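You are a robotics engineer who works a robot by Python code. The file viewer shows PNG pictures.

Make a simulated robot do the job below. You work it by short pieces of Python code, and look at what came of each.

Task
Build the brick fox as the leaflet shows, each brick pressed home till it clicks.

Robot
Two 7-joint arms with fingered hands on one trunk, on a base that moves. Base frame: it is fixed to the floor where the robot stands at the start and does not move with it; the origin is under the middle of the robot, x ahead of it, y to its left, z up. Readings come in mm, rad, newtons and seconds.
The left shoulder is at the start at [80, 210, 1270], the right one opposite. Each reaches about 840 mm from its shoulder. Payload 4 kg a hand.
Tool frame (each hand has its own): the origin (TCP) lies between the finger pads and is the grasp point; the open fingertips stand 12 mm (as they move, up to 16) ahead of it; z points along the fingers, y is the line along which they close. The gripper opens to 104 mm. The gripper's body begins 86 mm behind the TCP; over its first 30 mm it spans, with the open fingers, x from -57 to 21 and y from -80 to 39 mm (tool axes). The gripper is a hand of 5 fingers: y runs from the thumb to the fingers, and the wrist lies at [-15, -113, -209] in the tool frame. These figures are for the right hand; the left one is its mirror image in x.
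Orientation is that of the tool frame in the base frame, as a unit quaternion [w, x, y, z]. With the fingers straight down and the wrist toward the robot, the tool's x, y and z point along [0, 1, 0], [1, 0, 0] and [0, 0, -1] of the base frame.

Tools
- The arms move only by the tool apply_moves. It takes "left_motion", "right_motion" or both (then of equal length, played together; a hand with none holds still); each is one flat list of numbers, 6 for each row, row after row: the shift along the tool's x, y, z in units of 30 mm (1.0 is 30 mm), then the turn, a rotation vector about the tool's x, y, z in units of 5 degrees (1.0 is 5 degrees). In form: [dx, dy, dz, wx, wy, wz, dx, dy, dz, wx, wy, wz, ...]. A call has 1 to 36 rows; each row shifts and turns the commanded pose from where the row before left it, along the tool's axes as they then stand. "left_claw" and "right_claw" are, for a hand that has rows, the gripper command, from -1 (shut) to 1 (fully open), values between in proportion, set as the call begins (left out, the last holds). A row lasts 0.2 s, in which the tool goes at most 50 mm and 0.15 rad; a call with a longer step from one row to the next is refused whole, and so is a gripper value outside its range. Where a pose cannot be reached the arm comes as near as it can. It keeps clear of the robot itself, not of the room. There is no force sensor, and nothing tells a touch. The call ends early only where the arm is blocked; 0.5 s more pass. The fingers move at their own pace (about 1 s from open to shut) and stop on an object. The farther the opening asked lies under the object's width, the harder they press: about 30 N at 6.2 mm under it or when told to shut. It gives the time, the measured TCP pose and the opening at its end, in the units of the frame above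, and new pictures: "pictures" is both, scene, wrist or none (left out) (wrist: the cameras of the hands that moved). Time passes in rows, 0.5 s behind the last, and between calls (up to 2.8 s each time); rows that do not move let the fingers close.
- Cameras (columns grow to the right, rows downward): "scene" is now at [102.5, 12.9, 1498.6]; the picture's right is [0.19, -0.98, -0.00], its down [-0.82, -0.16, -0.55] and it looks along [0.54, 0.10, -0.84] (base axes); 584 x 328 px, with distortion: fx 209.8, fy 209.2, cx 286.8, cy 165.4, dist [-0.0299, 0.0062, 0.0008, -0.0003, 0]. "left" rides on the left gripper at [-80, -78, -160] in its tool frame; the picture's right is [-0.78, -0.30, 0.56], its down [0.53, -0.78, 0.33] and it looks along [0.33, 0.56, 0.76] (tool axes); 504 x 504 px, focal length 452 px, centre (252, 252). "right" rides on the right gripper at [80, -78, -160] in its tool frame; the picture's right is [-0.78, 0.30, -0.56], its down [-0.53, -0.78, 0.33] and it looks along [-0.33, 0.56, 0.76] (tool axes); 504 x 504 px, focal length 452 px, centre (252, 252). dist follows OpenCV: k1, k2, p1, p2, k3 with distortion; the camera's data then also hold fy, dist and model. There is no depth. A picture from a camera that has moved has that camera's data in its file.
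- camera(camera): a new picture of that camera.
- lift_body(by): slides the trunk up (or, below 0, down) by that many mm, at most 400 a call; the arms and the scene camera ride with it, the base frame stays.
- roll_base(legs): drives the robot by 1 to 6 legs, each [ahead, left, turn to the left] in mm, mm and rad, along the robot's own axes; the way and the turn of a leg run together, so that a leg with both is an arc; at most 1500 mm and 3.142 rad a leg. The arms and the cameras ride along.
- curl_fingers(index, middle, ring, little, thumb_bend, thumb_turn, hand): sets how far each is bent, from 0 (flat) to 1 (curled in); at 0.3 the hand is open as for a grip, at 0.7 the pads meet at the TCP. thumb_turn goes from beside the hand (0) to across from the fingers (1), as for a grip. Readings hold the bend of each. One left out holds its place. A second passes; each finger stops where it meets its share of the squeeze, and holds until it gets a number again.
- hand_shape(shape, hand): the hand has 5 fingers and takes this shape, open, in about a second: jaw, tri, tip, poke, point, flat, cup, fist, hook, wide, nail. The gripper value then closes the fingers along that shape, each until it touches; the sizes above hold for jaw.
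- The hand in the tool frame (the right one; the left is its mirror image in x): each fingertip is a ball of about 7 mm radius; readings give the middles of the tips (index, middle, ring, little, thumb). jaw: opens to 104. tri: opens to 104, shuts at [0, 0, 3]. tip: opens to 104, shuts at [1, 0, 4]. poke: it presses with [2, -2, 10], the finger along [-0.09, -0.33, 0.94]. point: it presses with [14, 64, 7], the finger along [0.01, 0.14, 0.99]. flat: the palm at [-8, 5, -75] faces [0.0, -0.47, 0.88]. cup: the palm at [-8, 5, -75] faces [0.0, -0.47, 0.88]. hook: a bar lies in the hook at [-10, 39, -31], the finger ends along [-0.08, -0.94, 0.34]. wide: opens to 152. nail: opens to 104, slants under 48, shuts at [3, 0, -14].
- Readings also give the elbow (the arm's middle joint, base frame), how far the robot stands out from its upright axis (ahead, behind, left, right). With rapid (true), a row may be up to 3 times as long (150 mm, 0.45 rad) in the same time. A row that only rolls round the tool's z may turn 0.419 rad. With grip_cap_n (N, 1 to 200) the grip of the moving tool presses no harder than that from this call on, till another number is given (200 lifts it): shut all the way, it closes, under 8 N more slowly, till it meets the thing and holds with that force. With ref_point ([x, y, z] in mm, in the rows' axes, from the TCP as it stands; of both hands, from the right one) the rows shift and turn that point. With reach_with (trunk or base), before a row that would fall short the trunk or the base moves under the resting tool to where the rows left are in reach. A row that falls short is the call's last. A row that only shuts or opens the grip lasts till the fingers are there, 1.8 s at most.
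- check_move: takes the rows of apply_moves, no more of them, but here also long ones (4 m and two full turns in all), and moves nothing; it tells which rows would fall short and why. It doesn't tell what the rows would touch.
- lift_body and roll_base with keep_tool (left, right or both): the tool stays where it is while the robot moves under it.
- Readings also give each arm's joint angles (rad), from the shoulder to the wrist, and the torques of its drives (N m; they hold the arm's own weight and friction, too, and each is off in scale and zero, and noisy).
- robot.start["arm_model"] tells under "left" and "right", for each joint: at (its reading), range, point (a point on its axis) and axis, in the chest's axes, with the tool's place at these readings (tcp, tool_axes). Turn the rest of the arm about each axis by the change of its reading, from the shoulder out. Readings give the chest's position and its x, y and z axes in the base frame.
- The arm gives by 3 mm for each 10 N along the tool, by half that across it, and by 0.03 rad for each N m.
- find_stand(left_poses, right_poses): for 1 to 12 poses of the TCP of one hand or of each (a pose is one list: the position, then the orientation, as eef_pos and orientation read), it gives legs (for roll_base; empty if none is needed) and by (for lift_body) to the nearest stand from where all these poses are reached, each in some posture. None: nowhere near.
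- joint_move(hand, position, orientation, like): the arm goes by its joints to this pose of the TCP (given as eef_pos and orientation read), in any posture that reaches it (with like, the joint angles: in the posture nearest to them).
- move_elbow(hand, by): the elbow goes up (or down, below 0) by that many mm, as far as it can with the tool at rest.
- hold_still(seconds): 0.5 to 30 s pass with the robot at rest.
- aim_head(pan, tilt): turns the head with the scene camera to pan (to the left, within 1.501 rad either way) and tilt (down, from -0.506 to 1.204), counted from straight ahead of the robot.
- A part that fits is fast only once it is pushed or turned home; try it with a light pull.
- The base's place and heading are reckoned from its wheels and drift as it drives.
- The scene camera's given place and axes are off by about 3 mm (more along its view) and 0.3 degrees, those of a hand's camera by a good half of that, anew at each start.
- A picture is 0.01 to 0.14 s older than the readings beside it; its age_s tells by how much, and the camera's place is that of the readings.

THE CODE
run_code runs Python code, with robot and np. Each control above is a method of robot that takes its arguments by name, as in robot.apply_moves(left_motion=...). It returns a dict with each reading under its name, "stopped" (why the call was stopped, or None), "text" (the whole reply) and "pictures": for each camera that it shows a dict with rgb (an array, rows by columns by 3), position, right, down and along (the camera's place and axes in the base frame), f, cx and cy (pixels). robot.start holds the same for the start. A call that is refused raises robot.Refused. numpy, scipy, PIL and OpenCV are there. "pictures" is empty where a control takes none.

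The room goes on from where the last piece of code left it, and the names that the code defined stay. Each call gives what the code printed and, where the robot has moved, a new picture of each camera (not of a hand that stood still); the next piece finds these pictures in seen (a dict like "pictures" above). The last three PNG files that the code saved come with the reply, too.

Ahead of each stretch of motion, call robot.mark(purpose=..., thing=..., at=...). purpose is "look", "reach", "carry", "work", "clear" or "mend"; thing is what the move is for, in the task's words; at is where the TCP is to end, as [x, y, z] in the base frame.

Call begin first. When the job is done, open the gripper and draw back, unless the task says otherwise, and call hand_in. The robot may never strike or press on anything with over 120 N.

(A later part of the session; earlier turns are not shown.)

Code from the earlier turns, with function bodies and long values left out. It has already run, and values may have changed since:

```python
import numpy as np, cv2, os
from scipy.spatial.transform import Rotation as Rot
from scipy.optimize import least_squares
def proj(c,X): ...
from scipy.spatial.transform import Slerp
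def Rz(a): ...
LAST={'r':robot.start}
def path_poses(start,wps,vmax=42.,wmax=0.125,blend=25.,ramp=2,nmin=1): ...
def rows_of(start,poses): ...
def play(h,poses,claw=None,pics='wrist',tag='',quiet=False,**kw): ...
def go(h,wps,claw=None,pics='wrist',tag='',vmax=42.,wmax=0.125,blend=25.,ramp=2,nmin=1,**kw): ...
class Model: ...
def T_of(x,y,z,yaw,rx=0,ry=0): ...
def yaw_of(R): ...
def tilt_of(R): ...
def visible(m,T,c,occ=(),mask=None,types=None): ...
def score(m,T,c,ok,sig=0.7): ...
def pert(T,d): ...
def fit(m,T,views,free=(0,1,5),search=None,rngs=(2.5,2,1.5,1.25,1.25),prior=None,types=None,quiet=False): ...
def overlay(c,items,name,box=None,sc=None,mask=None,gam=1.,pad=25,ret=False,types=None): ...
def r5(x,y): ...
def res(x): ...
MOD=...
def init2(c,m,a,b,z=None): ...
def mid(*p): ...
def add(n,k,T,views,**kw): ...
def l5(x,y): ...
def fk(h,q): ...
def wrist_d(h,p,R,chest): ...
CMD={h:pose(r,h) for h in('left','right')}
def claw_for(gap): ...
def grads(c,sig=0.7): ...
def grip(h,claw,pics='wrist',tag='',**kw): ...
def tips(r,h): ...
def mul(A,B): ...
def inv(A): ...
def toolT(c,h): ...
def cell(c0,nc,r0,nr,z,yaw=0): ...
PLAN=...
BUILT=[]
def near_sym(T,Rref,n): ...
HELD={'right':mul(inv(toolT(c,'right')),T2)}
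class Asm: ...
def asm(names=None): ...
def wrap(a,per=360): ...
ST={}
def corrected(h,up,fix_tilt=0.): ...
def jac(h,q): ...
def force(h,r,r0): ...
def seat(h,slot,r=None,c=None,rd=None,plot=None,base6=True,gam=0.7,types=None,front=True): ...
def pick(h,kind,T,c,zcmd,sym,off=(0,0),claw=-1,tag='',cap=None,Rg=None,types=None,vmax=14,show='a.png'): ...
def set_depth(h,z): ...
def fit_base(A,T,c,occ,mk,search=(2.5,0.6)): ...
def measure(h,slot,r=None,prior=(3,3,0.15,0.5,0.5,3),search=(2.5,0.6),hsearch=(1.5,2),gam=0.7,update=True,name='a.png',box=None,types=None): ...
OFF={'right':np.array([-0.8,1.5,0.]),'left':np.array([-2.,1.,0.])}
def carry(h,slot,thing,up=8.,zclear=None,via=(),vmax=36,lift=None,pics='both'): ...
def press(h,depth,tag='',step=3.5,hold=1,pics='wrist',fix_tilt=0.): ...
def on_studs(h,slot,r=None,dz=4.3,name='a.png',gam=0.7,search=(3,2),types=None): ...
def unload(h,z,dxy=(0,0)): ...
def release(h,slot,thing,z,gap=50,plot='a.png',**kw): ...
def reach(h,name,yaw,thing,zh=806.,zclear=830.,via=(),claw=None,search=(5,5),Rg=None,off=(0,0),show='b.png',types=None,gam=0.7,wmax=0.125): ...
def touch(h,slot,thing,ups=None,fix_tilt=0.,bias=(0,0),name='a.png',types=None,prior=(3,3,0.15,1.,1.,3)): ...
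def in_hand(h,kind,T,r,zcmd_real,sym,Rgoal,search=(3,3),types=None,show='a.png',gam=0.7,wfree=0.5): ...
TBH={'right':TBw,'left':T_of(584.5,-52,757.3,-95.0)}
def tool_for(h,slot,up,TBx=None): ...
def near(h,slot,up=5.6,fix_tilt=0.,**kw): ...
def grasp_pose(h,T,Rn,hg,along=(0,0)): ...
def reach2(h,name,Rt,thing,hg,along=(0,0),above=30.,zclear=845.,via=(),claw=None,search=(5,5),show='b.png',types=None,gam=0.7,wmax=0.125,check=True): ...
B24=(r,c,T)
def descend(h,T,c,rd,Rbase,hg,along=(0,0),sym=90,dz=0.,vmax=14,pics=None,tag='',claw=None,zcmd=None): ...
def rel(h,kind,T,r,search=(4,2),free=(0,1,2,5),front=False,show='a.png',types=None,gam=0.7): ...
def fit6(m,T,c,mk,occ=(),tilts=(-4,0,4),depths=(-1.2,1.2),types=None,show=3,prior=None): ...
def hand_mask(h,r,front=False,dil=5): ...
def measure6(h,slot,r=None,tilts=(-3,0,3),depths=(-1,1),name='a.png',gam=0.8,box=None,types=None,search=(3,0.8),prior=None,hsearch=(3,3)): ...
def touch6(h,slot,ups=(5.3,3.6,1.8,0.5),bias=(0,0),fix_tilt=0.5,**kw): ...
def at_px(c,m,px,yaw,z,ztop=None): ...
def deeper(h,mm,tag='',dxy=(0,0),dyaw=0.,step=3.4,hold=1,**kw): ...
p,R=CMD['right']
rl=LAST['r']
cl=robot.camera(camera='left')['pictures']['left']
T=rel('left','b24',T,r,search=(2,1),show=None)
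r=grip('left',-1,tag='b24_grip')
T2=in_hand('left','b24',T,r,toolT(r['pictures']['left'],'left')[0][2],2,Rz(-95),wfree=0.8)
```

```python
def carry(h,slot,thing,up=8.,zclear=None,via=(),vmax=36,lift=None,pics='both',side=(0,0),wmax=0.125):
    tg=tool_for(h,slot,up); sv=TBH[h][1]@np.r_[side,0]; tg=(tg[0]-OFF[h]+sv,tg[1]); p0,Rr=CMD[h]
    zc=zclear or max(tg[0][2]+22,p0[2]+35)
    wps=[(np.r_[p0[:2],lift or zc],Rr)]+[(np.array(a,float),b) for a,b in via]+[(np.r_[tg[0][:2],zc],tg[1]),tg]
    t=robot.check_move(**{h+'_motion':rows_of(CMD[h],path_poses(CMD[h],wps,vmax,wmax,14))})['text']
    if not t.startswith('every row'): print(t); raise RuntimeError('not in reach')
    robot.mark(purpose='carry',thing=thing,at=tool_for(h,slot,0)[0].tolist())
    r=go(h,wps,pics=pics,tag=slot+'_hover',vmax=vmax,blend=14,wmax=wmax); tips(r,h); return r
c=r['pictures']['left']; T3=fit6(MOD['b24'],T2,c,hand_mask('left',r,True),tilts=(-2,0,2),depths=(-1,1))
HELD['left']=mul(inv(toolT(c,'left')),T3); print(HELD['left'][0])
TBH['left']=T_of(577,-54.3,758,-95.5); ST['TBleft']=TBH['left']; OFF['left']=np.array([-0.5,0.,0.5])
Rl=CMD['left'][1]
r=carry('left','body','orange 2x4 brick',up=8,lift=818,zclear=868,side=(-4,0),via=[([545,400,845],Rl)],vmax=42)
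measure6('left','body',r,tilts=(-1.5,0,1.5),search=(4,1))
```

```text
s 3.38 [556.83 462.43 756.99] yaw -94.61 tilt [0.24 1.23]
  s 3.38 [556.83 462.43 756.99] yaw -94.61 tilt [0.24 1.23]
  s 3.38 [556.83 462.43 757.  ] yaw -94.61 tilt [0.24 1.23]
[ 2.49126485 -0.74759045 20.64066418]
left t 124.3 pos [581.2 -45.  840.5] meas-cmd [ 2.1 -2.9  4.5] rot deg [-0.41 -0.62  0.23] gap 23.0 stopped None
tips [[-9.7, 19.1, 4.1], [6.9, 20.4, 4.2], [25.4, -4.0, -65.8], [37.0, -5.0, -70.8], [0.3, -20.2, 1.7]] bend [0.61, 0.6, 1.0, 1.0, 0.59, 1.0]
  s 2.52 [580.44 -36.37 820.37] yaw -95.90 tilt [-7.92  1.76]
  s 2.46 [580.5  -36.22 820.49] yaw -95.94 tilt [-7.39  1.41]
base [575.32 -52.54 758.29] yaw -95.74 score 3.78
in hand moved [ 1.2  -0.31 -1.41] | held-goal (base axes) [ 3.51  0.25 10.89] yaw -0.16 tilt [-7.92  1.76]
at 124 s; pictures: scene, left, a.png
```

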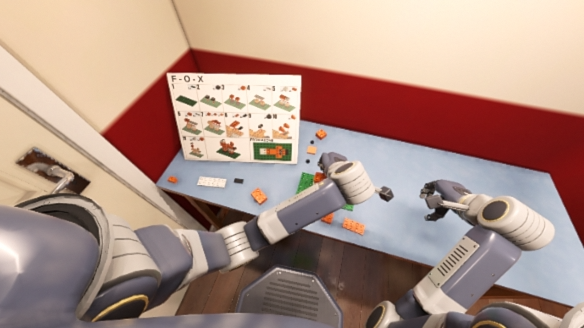

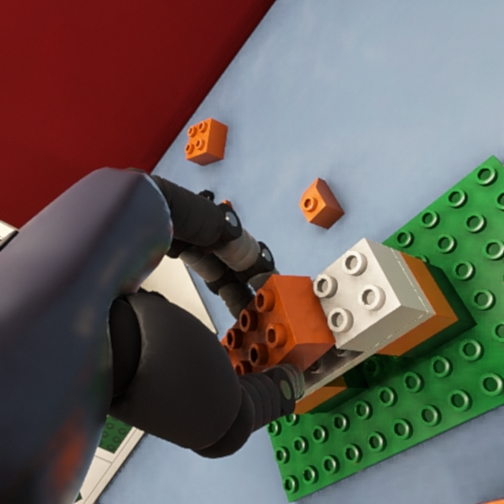

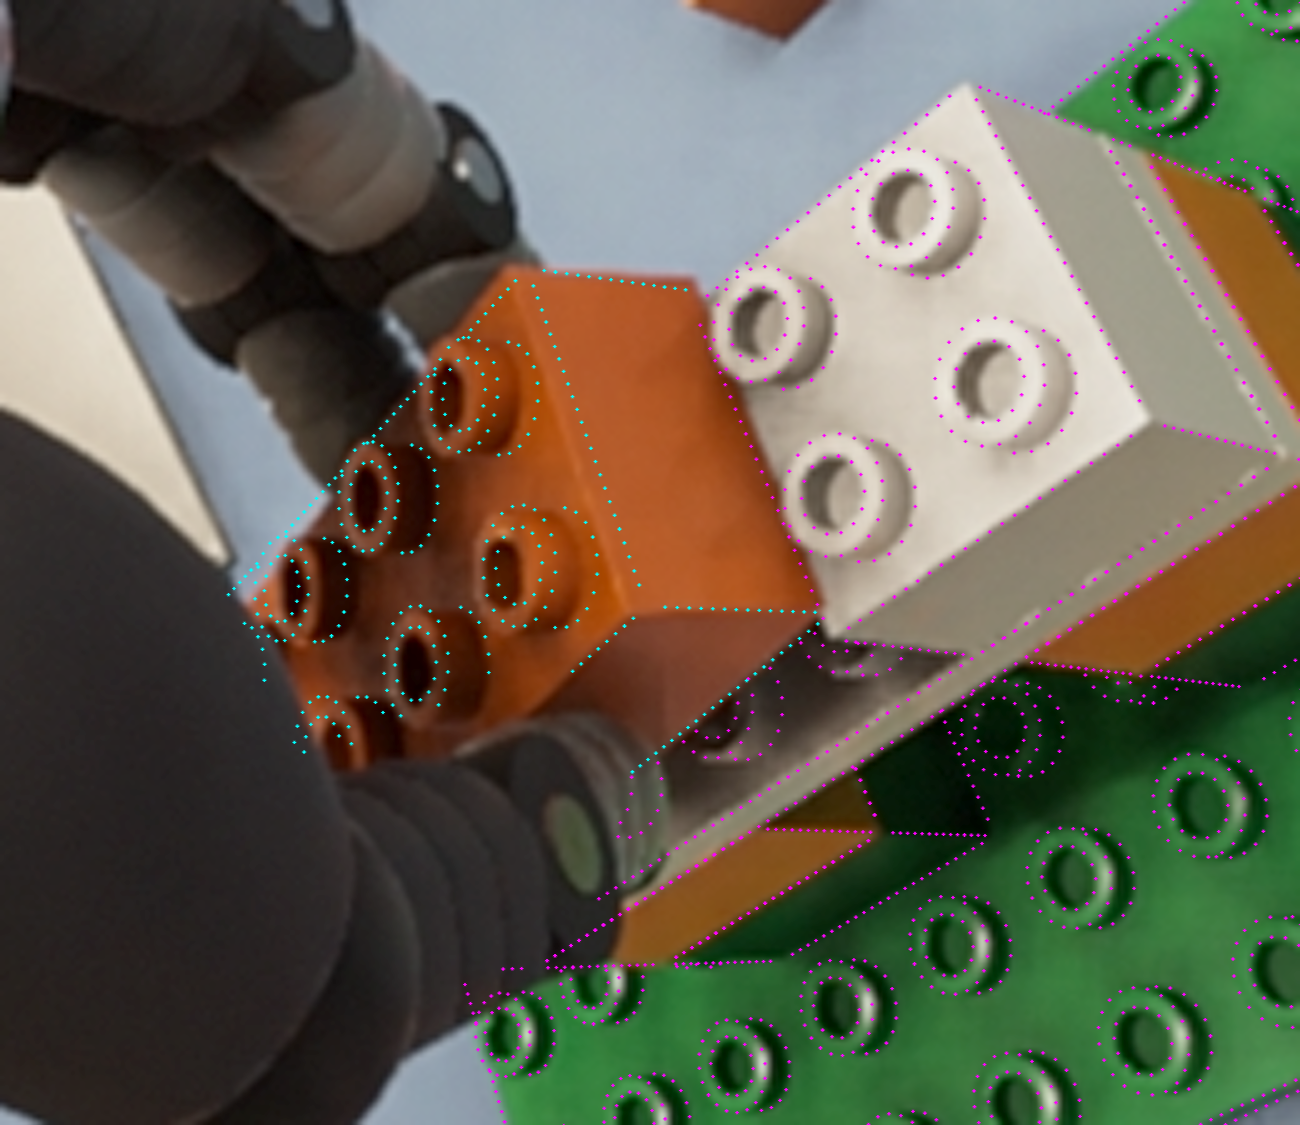

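```python
c=r['pictures']['left']; m=MOD['b24']; mf=hand_mask('left',r,True); A=asm()
T0=ST['Th']; best=[]
for a in(-4,-8):
    dR=Rot.from_rotvec(np.radians([a,0,0])).as_matrix(); ctr=T0[0]+T0[1]@[8,0,12]
    for dy in(0,1.5):
        best.append(fit6(m,(ctr+dR@(T0[0]-ctr)+[0,dy,0],dR@T0[1]),c,mf,occ=[(A,ST['Tb'])],tilts=(-2,2),depths=(-1,1),show=1))
Th=max(best,key=lambda T:score(m,T,c,visible(m,T,c,[(A,ST['Tb'])],mf)))
overlay(c,[(A,ST['Tb']),(m,Th)],'a.png',box=(190,220,420,430),sc=6,gam=0.6,mask=mf)
G=ST['G']; X=mul(inv(G),Th); print('in goal frame',np.round(X[0],2),np.round(np.degrees(Rot.from_matrix(X[1]).as_rotvec()),1))
print(np.round(m.V@X[1].T+X[0],1))
print(r['left_joint torques'],r['left_elbow'],r['left_joint angles'])
```

```text
s 3.75 [579.75 -39.23 820.67] yaw -96.69 tilt [-13.78   1.67]
  s 3.75 [579.74 -39.24 820.68] yaw -96.68 tilt [-13.79   1.67]
  s 3.75 [579.67 -39.33 820.75] yaw -96.69 tilt [-13.83   1.71]
  s 2.64 [580.47 -38.44 819.74] yaw -98.42 tilt [-15.72   1.72]
in goal frame [ 2.43  3.01 11.26] [ -0.2 -14.1  -1. ]
[[-28.7 -12.3   3.6]
 [-28.1  19.3   3.5]
 [ 33.  -13.3  19. ]
 [ 33.5  18.3  19. ]
 [ 28.3 -13.2  37.6]
 [ 28.9  18.4  37.6]
 [-33.4 -12.2  22.2]
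 [-32.8  19.4  22.1]]
[-1.3, 4.55, 0.47, 2.12, 0.96, 0.47, 0.02] [320.6, 157.0, 902.9] [-0.553, 0.459, -0.422, 1.576, -0.471, -1.682, 0.656]
at 124 s; pictures: a.png
```

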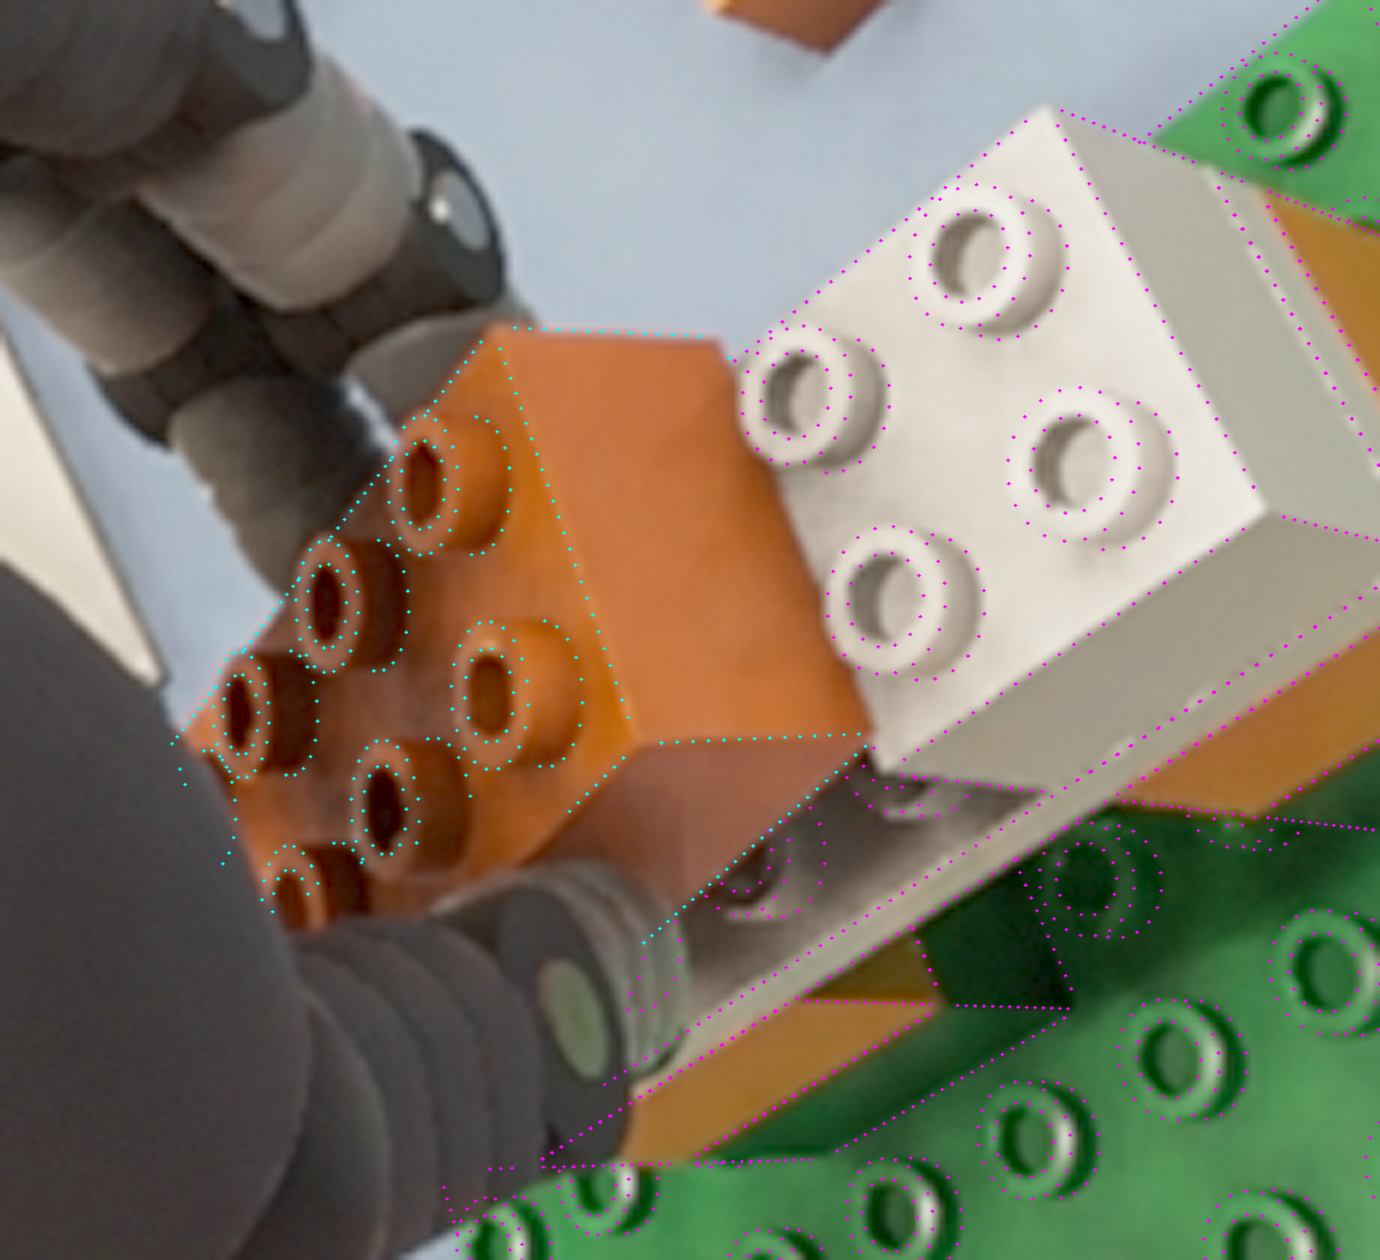

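```python
HELD['left']=mul(inv(toolT(c,'left')),Th); TBH['left']=ST['Tb']
p,R=CMD['left']; OFF['left']=np.array([0.,-0.8,0.5])
tg=tool_for('left','body',9); tg=(tg[0]-OFF['left']+TBH['left'][1]@[-4.5,0,0],tg[1]); print(p,tg[0])
robot.mark(purpose='mend',thing='orange 2x4 brick',at=tg[0].tolist())
Rm=Slerp([0,1],Rot.from_matrix([R,tg[1]]))
poses=[(p+[0,1,7],R),(p+[0,4,11],R),(np.r_[tg[0][:2],p[2]+11],Rm(0.3).as_matrix()),(np.r_[tg[0][:2],p[2]+9],Rm(0.65).as_matrix()),(tg[0]+[0,0,4],tg[1]),(tg[0]+[0,0,1],tg[1]),tg]
r=play('left',poses,tag='body_level'); tips(r,'left')
measure6('left','body',r,tilts=(-2,0,2),search=(3,1),gam=0.6)
```

```text
[579.07439079 -42.14006276 836.00424017] [576.05579829 -40.49232916 836.6884945 ]
left t 126.7 pos [575.1 -41.3 834.7] meas-cmd [-1.  -0.8 -2. ] rot deg [ 0.15  0.02 -0.19] gap 22.6 stopped None
tips [[-9.7, 20.1, 4.0], [6.7, 18.6, 2.8], [25.4, -4.0, -65.8], [37.0, -5.0, -70.8], [-1.9, -21.2, 2.8]] bend [0.6, 0.61, 1.0, 1.0, 0.59, 1.0]
  s 3.40 [573.81 -33.93 820.09] yaw -92.57 tilt [ 6.18 -0.79]
  s 3.39 [573.74 -34.11 820.17] yaw -92.52 tilt [ 6.1  -0.87]
base [576.5  -52.31 759.32] yaw -95.72 score 4.08
in hand moved [-2.88 -2.51  1.87] | held-goal (base axes) [-4.28  2.46  9.56] yaw 3.15 tilt [ 6.18 -0.79]
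at 127 s; pictures: scene, left, a.png
```

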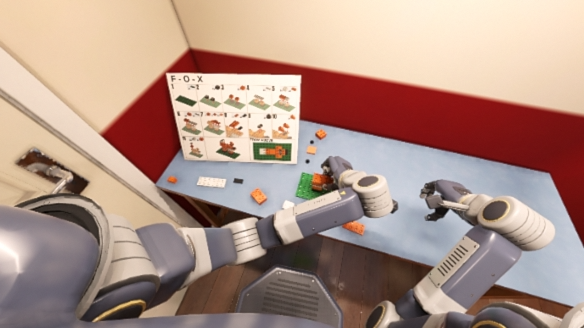

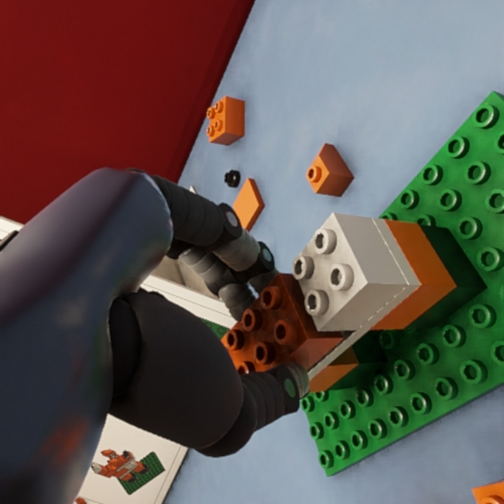

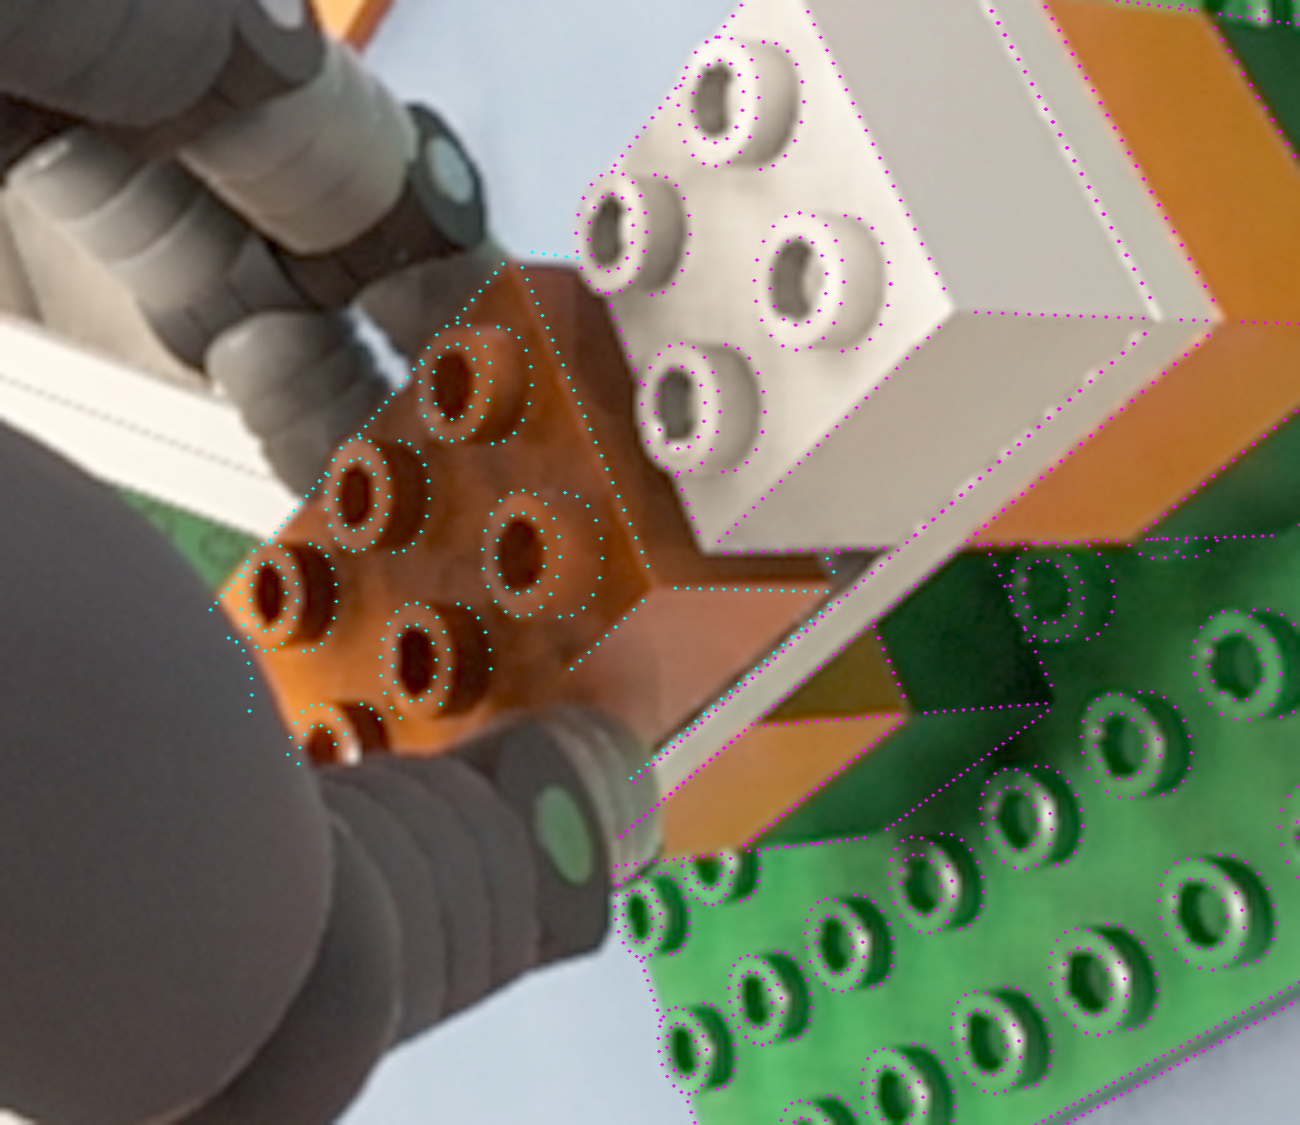

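```python
def measure6(h,slot,r=None,tilts=(-3,0,3),depths=(-1,1),name='a.png',gam=0.8,box=None,types=None,search=(3,0.8),prior=None,hsearch=(3,3),show=2):
    r=r or LAST['r']; c=r['pictures'][h]; m=MOD[PLAN[slot][0]]; Tt=toolT(c,h)
    Th0=mul(Tt,HELD[h]); mf=hand_mask(h,r,True); mk=hand_mask(h,r)
    A=asm([n for n in BUILT if n!=slot]); Tb,s=fit_base(A,ST.get('TB'+h),c,[(m,Th0)],mk,search); print('base',np.round(Tb[0],2),'yaw %.2f score %.2f'%(yaw_of(Tb[1]),s))
    G=mul(Tb,PLAN[slot][1])
    hi=[n for n in BUILT if n!=slot and PLAN[n][1][0][2]+MOD[PLAN[n][0]].h>PLAN[slot][1][0][2]+1]
    occ=[(MOD[PLAN[n][0]],mul(Tb,PLAN[n][1])) for n in hi]
    Th1=fit(m,Th0,[(c,occ,mf)],search=hsearch,quiet=True,types=types,rngs=(2,)) if hsearch else Th0
    Th=fit6(m,Th1,c,mf,occ=occ,tilts=tilts,depths=depths,types=types,show=show,prior=prior)
    d=Th[0]-G[0]; dy=wrap(yaw_of(Th[1])-yaw_of(G[1]))
    print('in hand moved',np.round(Th[0]-Th0[0],2),'| held-goal (base axes)',np.round(d,2),'yaw %.2f'%dy,'tilt',tilt_of(Th[1]))
    HELD[h]=mul(inv(Tt),Th); ST['TB'+h]=Tb; ST.update(d=d,dy=dy,Th=Th,G=G,Tb=Tb,Tt=Tt)
    uv=proj(c,Th[0]); a,b=(150,110) if h=='right' else (110,150)
    box=box or (int(max(0,uv[0]-a)),int(max(0,uv[1]-125)),int(min(504,uv[0]+b)),int(min(504,uv[1]+100)))
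    overlay(c,[(A,Tb),(m,Th)],name,box=box,sc=5,gam=gam,mask=mf)
measure6('left','body',r,tilts=(-2,0,2),depths=(-2,0,2),gam=0.6,show=5)
```

```text
base [576.5  -52.31 759.32] yaw -95.71 score 4.08
  s 3.62 [573.5  -34.8  820.43] yaw -92.52 tilt [ 5.71 -1.12]
  s 3.62 [573.51 -34.82 820.42] yaw -92.55 tilt [ 5.68 -1.12]
  s 3.62 [573.51 -34.82 820.42] yaw -92.55 tilt [ 5.69 -1.12]
  s 3.62 [573.5  -34.81 820.43] yaw -92.52 tilt [ 5.71 -1.12]
  s 3.62 [573.51 -34.82 820.42] yaw -92.55 tilt [ 5.68 -1.12]
in hand moved [-0.31 -0.87  0.34] | held-goal (base axes) [-4.59  1.58  9.9 ] yaw 3.19 tilt [ 5.71 -1.12]
at 127 s; pictures: a.png
```

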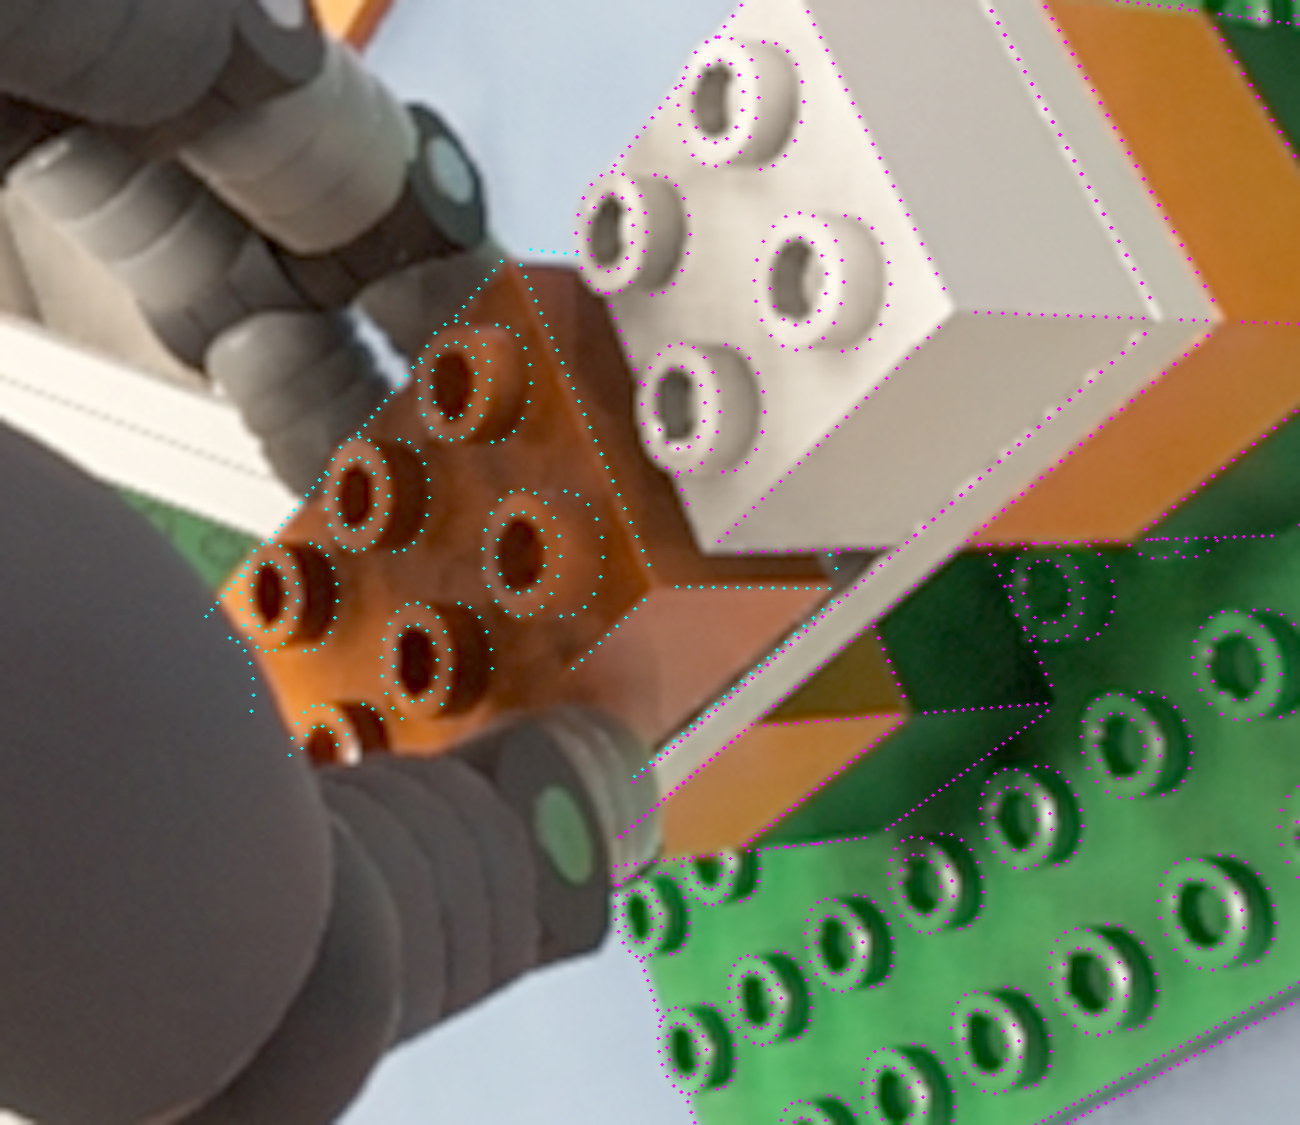

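```python
c=r['pictures']['left']; uv=proj(c,ST['Th'][0]); bx=(int(uv[0]-110),int(uv[1]-125)); print(bx,'in hand',HELD['left'][0])
def pnp(c,T,pts,px):
    def res(x):
        t,R=pert(T,x); return (proj(c,np.array(pts)@R.T+t)-np.array(px)).ravel()
    s=least_squares(res,np.zeros(6)); return pert(T,s.x),np.round(s.fun,1)
f5=lambda x,y:((x+.5)/5-.5+bx[0],(y+.5)/5-.5+bx[1])
pts=[(31.8,15.8,19.2),(31.8,-15.8,19.2),(31.8,-15.8,0),(-31.8,15.8,19.2),(24,8,23.3),(24,-8,23.3),(8,8,23.3),(8,-8,23.3),(-8,8,23.3)]
px=[f5(512,263),f5(650,586),f5(833,585),f5(218,596),f5(455,385),f5(520,555),f5(354,496),f5(416,661),f5(268,593)]
Tp,e=pnp(c,ST['Th'],pts,px); print(e,np.round(Tp[0]-ST['G'][0],2),wrap(yaw_of(Tp[1])-yaw_of(ST['G'][1])),tilt_of(Tp[1]),'in hand',mul(inv(ST['Tt']),Tp)[0])
Tq=fit(MOD['b24'],Tp,[(c,[(MOD['b22'],mul(ST['Tb'],PLAN['chest'][1]))],hand_mask('left',r,True))],free=range(6),rngs=(1.25,1.25),types=[0,1,5,3])
print(np.round(Tq[0]-ST['G'][0],2),mul(inv(ST['Tt']),Tq)[0])
overlay(c,[(asm(),ST['Tb']),(MOD['b24'],Tp)],'a.png',box=(200,240,360,400),sc=7,gam=0.5)
```

```text
(177, 221) in hand [-2.97538346 -2.87629101 17.08179786]
[-1.1 -1.3 -1.   2.8 -0.3 -0.3 -3.3  4.  -0.7  0.6 -0.8  1.2  2.2 -1.9
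  1.2 -1.4  3.8 -3.7] [1.28 5.38 4.49] -0.8833737106059516 [ 1.52 -3.33] in hand [-1.9211118   2.47912871 24.0384674 ]
fit [576.94 -30.88 817.44] yaw -93.30 tilt [ 5.03 -2.44] n 199 med 0.25
[-1.15  5.51  6.92] [-0.77685083  0.12769122 21.80701119]
at 127 s; pictures: a.png
```

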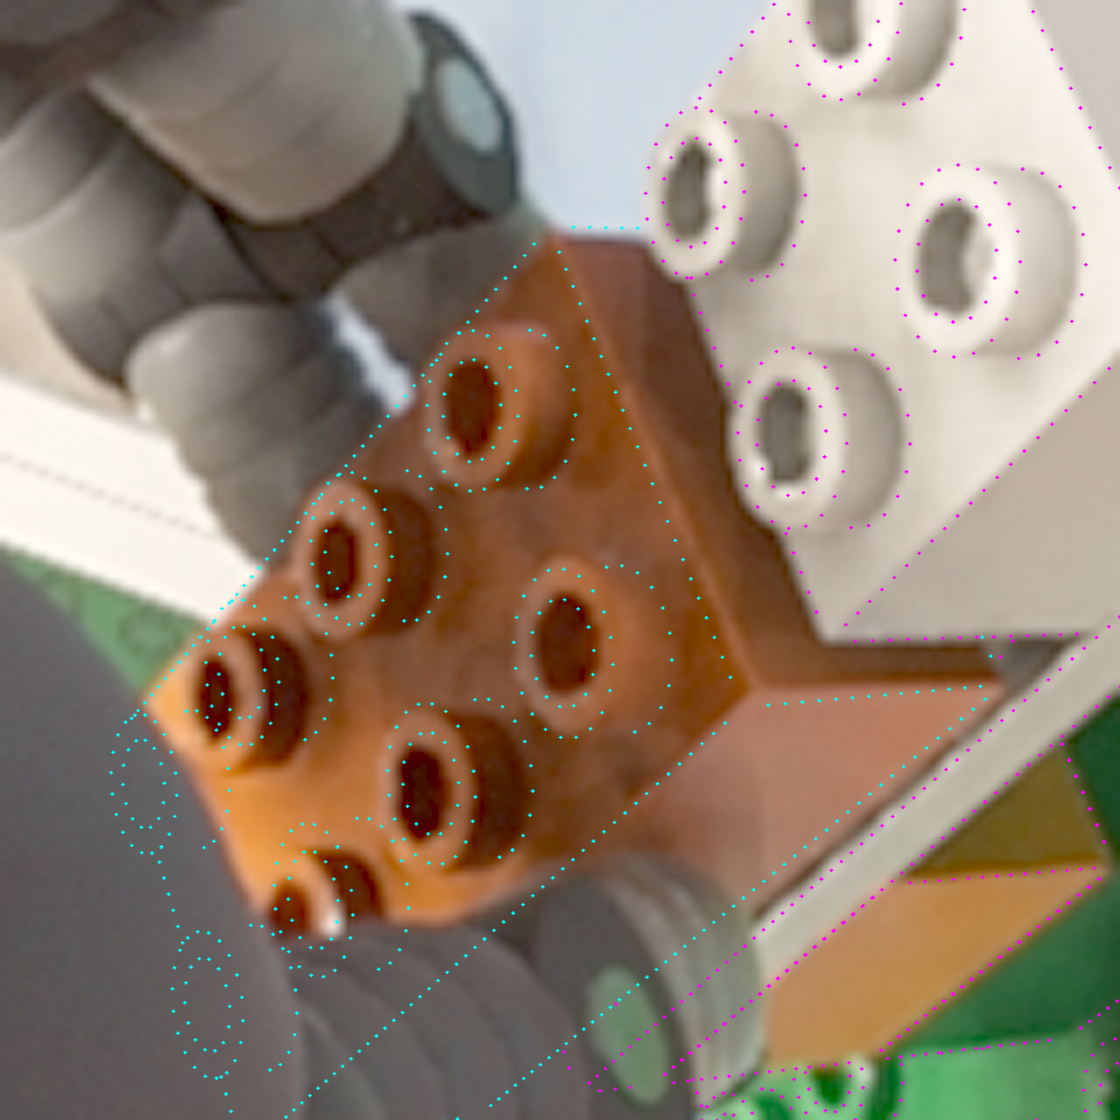

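```python
idx=[0,1,2,4,5,6,7,8]
Tp,e=pnp(c,ST['Th'],[pts[i] for i in idx],[px[i] for i in idx]); print(e,np.round(Tp[0]-ST['G'][0],2),wrap(yaw_of(Tp[1])-yaw_of(ST['G'][1])),tilt_of(Tp[1]),'in hand',mul(inv(ST['Tt']),Tp)[0])
occ=[(MOD['b22'],mul(ST['Tb'],PLAN['chest'][1]))]; mf=hand_mask('left',r,True)
Tq=fit(MOD['b24'],Tp,[(c,occ,mf)],free=range(6),rngs=(1.25,1.25,1.25))
print(np.round(Tq[0]-ST['G'][0],2),mul(inv(ST['Tt']),Tq)[0],score(MOD['b24'],Tq,c,visible(MOD['b24'],Tq,c,occ,mf)))
overlay(c,[(asm(),ST['Tb']),(MOD['b24'],Tq)],'a.png',box=(200,240,360,400),sc=7,gam=0.5,mask=mf)
```

```text
[-0.4 -0.8  0.7  0.2 -0.6  0.5 -0.4  0.4 -0.  -0.2  0.6 -0.1 -0.1 -0.3
  0.2  0.3] [-0.88  6.81  6.67] 2.9691298581082606 [ 6.58 -2.09] in hand [ 0.2578499   0.28045088 22.65828388]
fit [576.72 -30.69 817.87] yaw -92.80 tilt [ 6.19 -2.5 ] n 363 med 0.15
[-1.37  5.7   7.34] [-0.41962313 -0.09673509 21.50872167] 3.507232405375258
at 127 s; pictures: a.png
```

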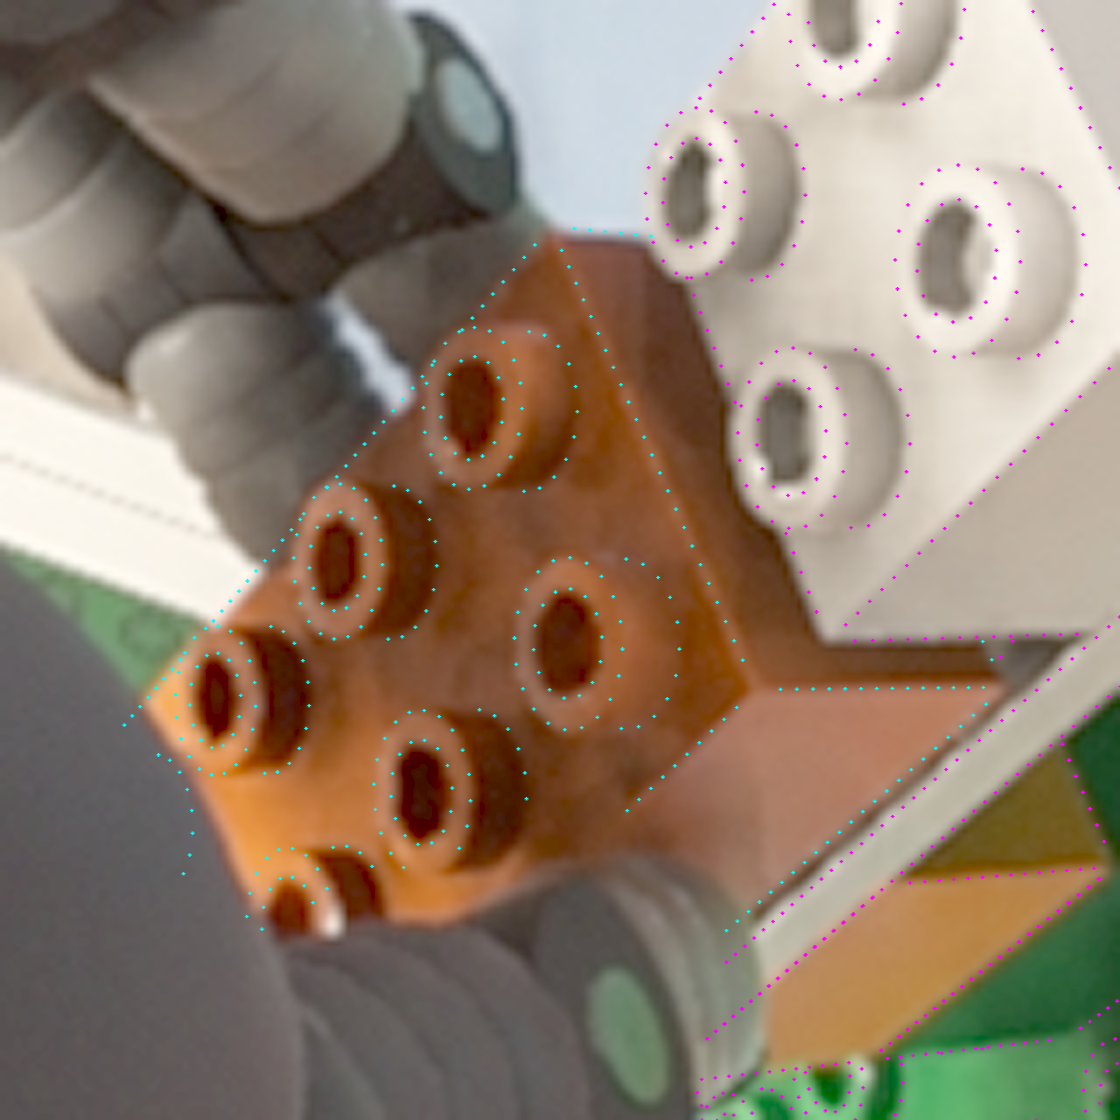

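```python
Th=((Tq[0]*2+Tp[0])/3,Tq[1]); HELD['left']=mul(inv(ST['Tt']),Th)
ST.update(Th=Th,d=Th[0]-ST['G'][0],dy=wrap(yaw_of(Th[1])-yaw_of(ST['G'][1])))
def cor(h,up,ft,side=(0,0),frac=1.):
    p,R=corrected(h,up,ft); p=p+ST['Tb'][1]@np.r_[side,0]
    return p,R
p1=cor('left',9,0.6,(-4,0)); p2=cor('left',7.5,1,(-1.8,0)); p3=cor('left',6.3,1,(-1.5,0))
r=play('left',[p1,p2,p3],tag='body_near'); tips(r,'left')
measure6('left','body',r,tilts=(-1.5,1.5),depths=(0,),gam=0.6,prior=(2,2,1.,6,6,6),hsearch=(1.5,2)); print('in hand',HELD['left'][0])
```

```text
left t 127.8 pos [577.8 -42.5 834.9] meas-cmd [-0.1  0.4 -2. ] rot deg [ 0.22  0.21 -0.09] gap 22.6 stopped None
tips [[-9.7, 20.1, 4.0], [6.7, 18.6, 2.8], [25.4, -4.0, -65.8], [37.0, -5.0, -70.8], [-1.9, -21.2, 2.8]] bend [0.6, 0.61, 1.0, 1.0, 0.59, 1.0]
base [577.33 -52.21 758.22] yaw -95.69 score 4.02
  s 3.80 [578.63 -34.36 816.77] yaw -95.75 tilt [ 3.34 -0.28]
  s 3.80 [578.65 -34.3  816.74] yaw -95.74 tilt [ 3.39 -0.25]
in hand moved [-0.32  0.23  0.72] | held-goal (base axes) [-0.29  1.93  7.35] yaw -0.06 tilt [ 3.34 -0.28]
in hand [ 0.25465092 -0.32289982 21.30567188]
at 128 s; pictures: scene, left, a.png
```

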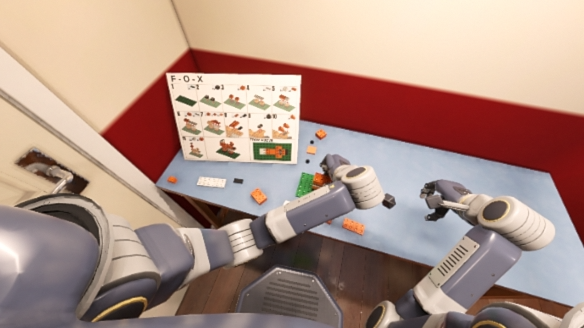

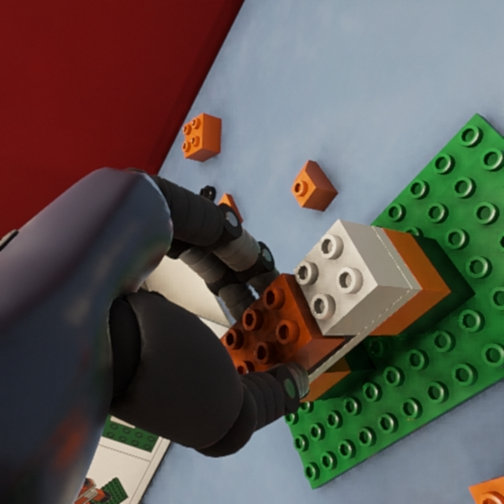

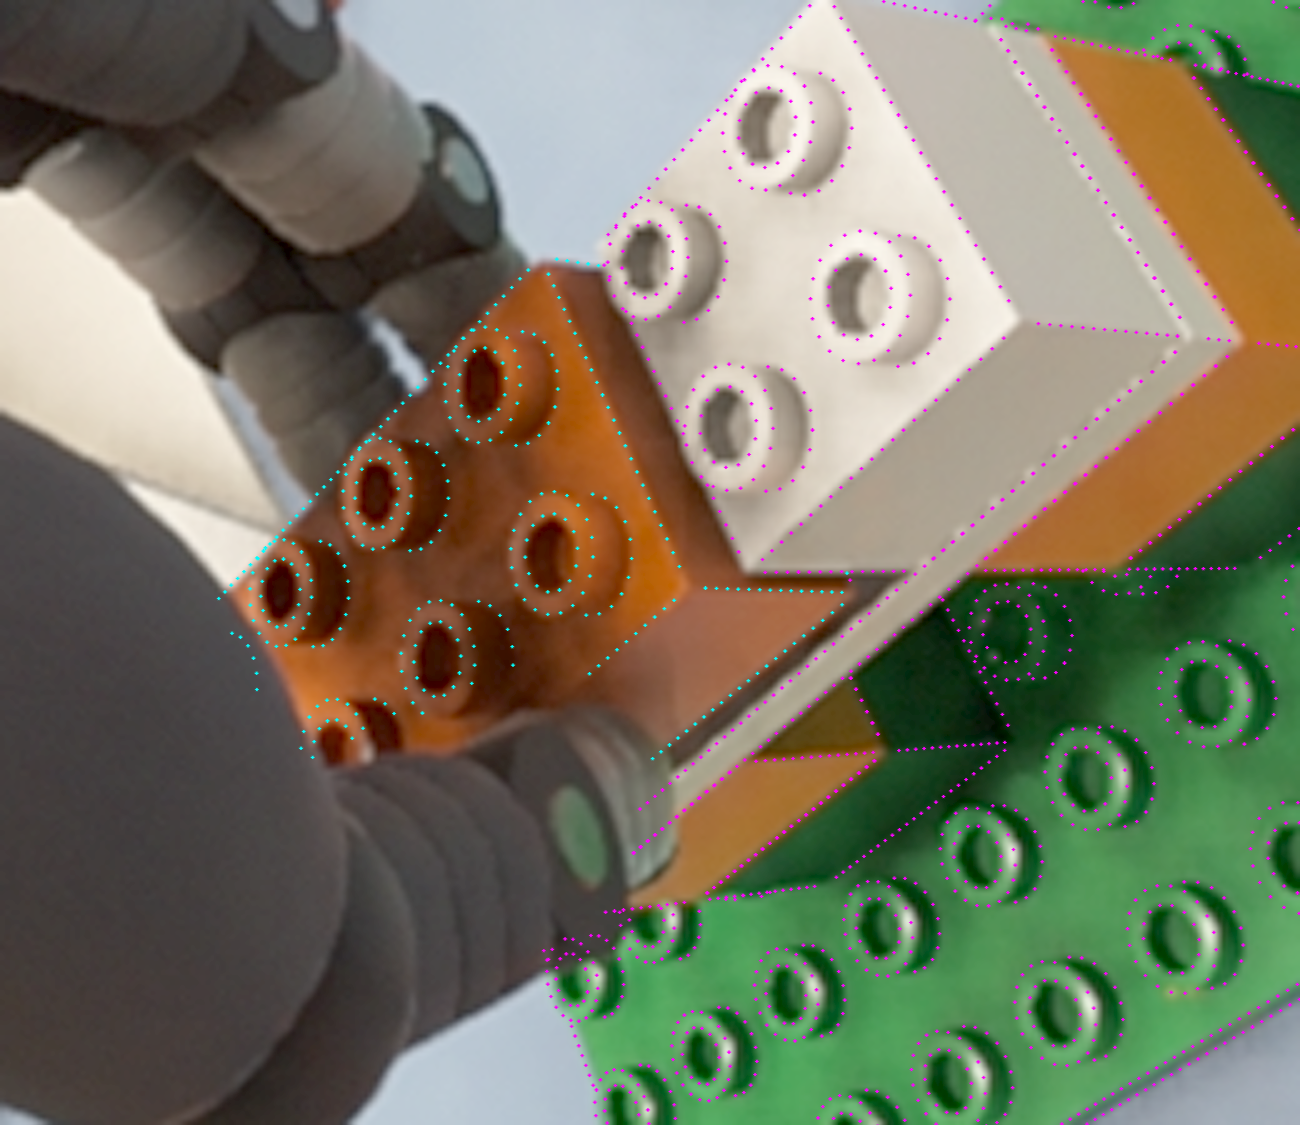

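```python
robot.mark(purpose='work',thing='orange 2x4 brick',at=corrected('left',0,1)[0].tolist())
ST['r0']=r
r=play('left',[cor('left',6.8,1,(-0.8,0)),cor('left',5.5,1,(0,0)),cor('left',3.6,1,(0,0)),cor('left',1.8,1,(0,0)),cor('left',0.3,1,(0,0))],tag='body_touch'); tips(r,'left'); print('F',force('left',r,ST['r0']))
measure6('left','body',r,tilts=(-1.5,1.5),depths=(0,),gam=0.6,prior=(2,2,1.,6,6,6),hsearch=(1.5,2)); print('in hand',HELD['left'][0])
```

```text
left t 128.9 pos [577.6 -44.7 830.9] meas-cmd [-0.7 -1.   0.6] rot deg [ 0.08 -0.17 -0.2 ] gap 22.6 stopped None
tips [[-8.2, 18.4, 3.9], [6.7, 18.6, 2.8], [25.4, -4.0, -65.8], [37.0, -5.0, -70.8], [-1.9, -21.2, 2.8]] bend [0.61, 0.61, 1.0, 1.0, 0.59, 1.0]
F [ 2.5 -0.7 -7. ]
base [577.46 -53.95 758.3 ] yaw -95.87 score 4.13
  s 4.13 [577.6  -38.19 813.9 ] yaw -96.10 tilt [0.16 0.24]
  s 4.12 [577.5  -38.29 813.99] yaw -96.09 tilt [0.13 0.3 ]
in hand moved [-0.98 -0.54  1.21] | held-goal (base axes) [-1.5  -0.16  4.4 ] yaw -0.24 tilt [0.16 0.24]
in hand [ 0.02804411 -1.2132822  19.94512788]
at 129 s; pictures: scene, left, a.png
```

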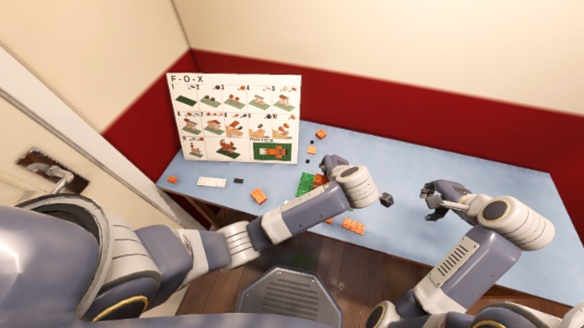

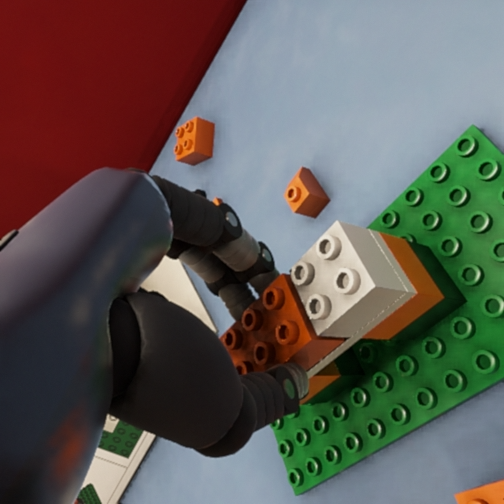

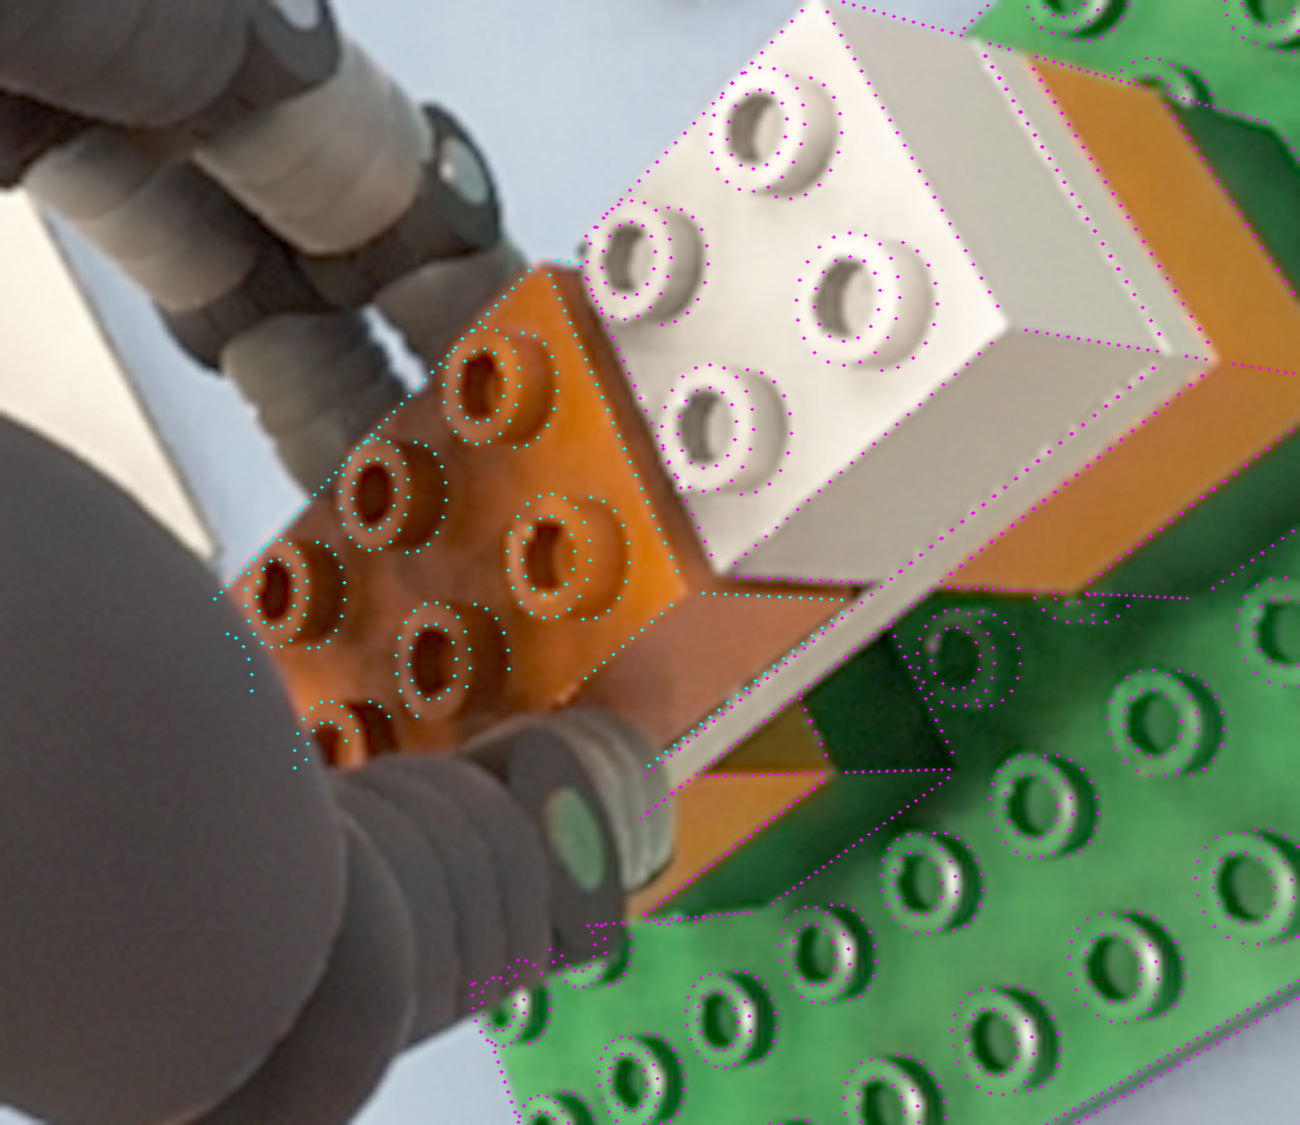

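```python
p,R=CMD['left']
r=play('left',[(p+[0.7,0.2,1.8],R),(p+[1.6,0.4,1.8],R),(p+[1.6,0.4,0],R),(p+[1.6,0.4,-0.8],R)],tag='body_touch2'); print('F',force('left',r,ST['r0']))
measure6('left','body',r,tilts=(-1.5,1.5),depths=(0,1),gam=0.6,prior=(2,2,.6,6,6,6),hsearch=(1.5,2)); print('in hand',HELD['left'][0])
```

```text
left t 129.9 pos [580.  -45.  831.5] meas-cmd [ 0.1 -1.7  2. ] rot deg [-0.09 -0.35 -0.07] gap 23.0 stopped None
F [ 3.   0.5 -6.8]
base [577.35 -53.86 758.51] yaw -96.72 score 4.07
  s 4.01 [579.75 -36.9  812.41] yaw -96.24 tilt [ 0.53 -0.  ]
  s 4.01 [579.71 -37.01 812.47] yaw -96.27 tilt [ 0.44 -0.02]
in hand moved [ 1.04  1.4  -0.75] | held-goal (base axes) [0.54 1.07 2.7 ] yaw 0.47 tilt [ 0.53 -0.  ]
in hand [ 1.21670174 -0.36380792 21.15665699]
at 130 s; pictures: scene, a.png
```

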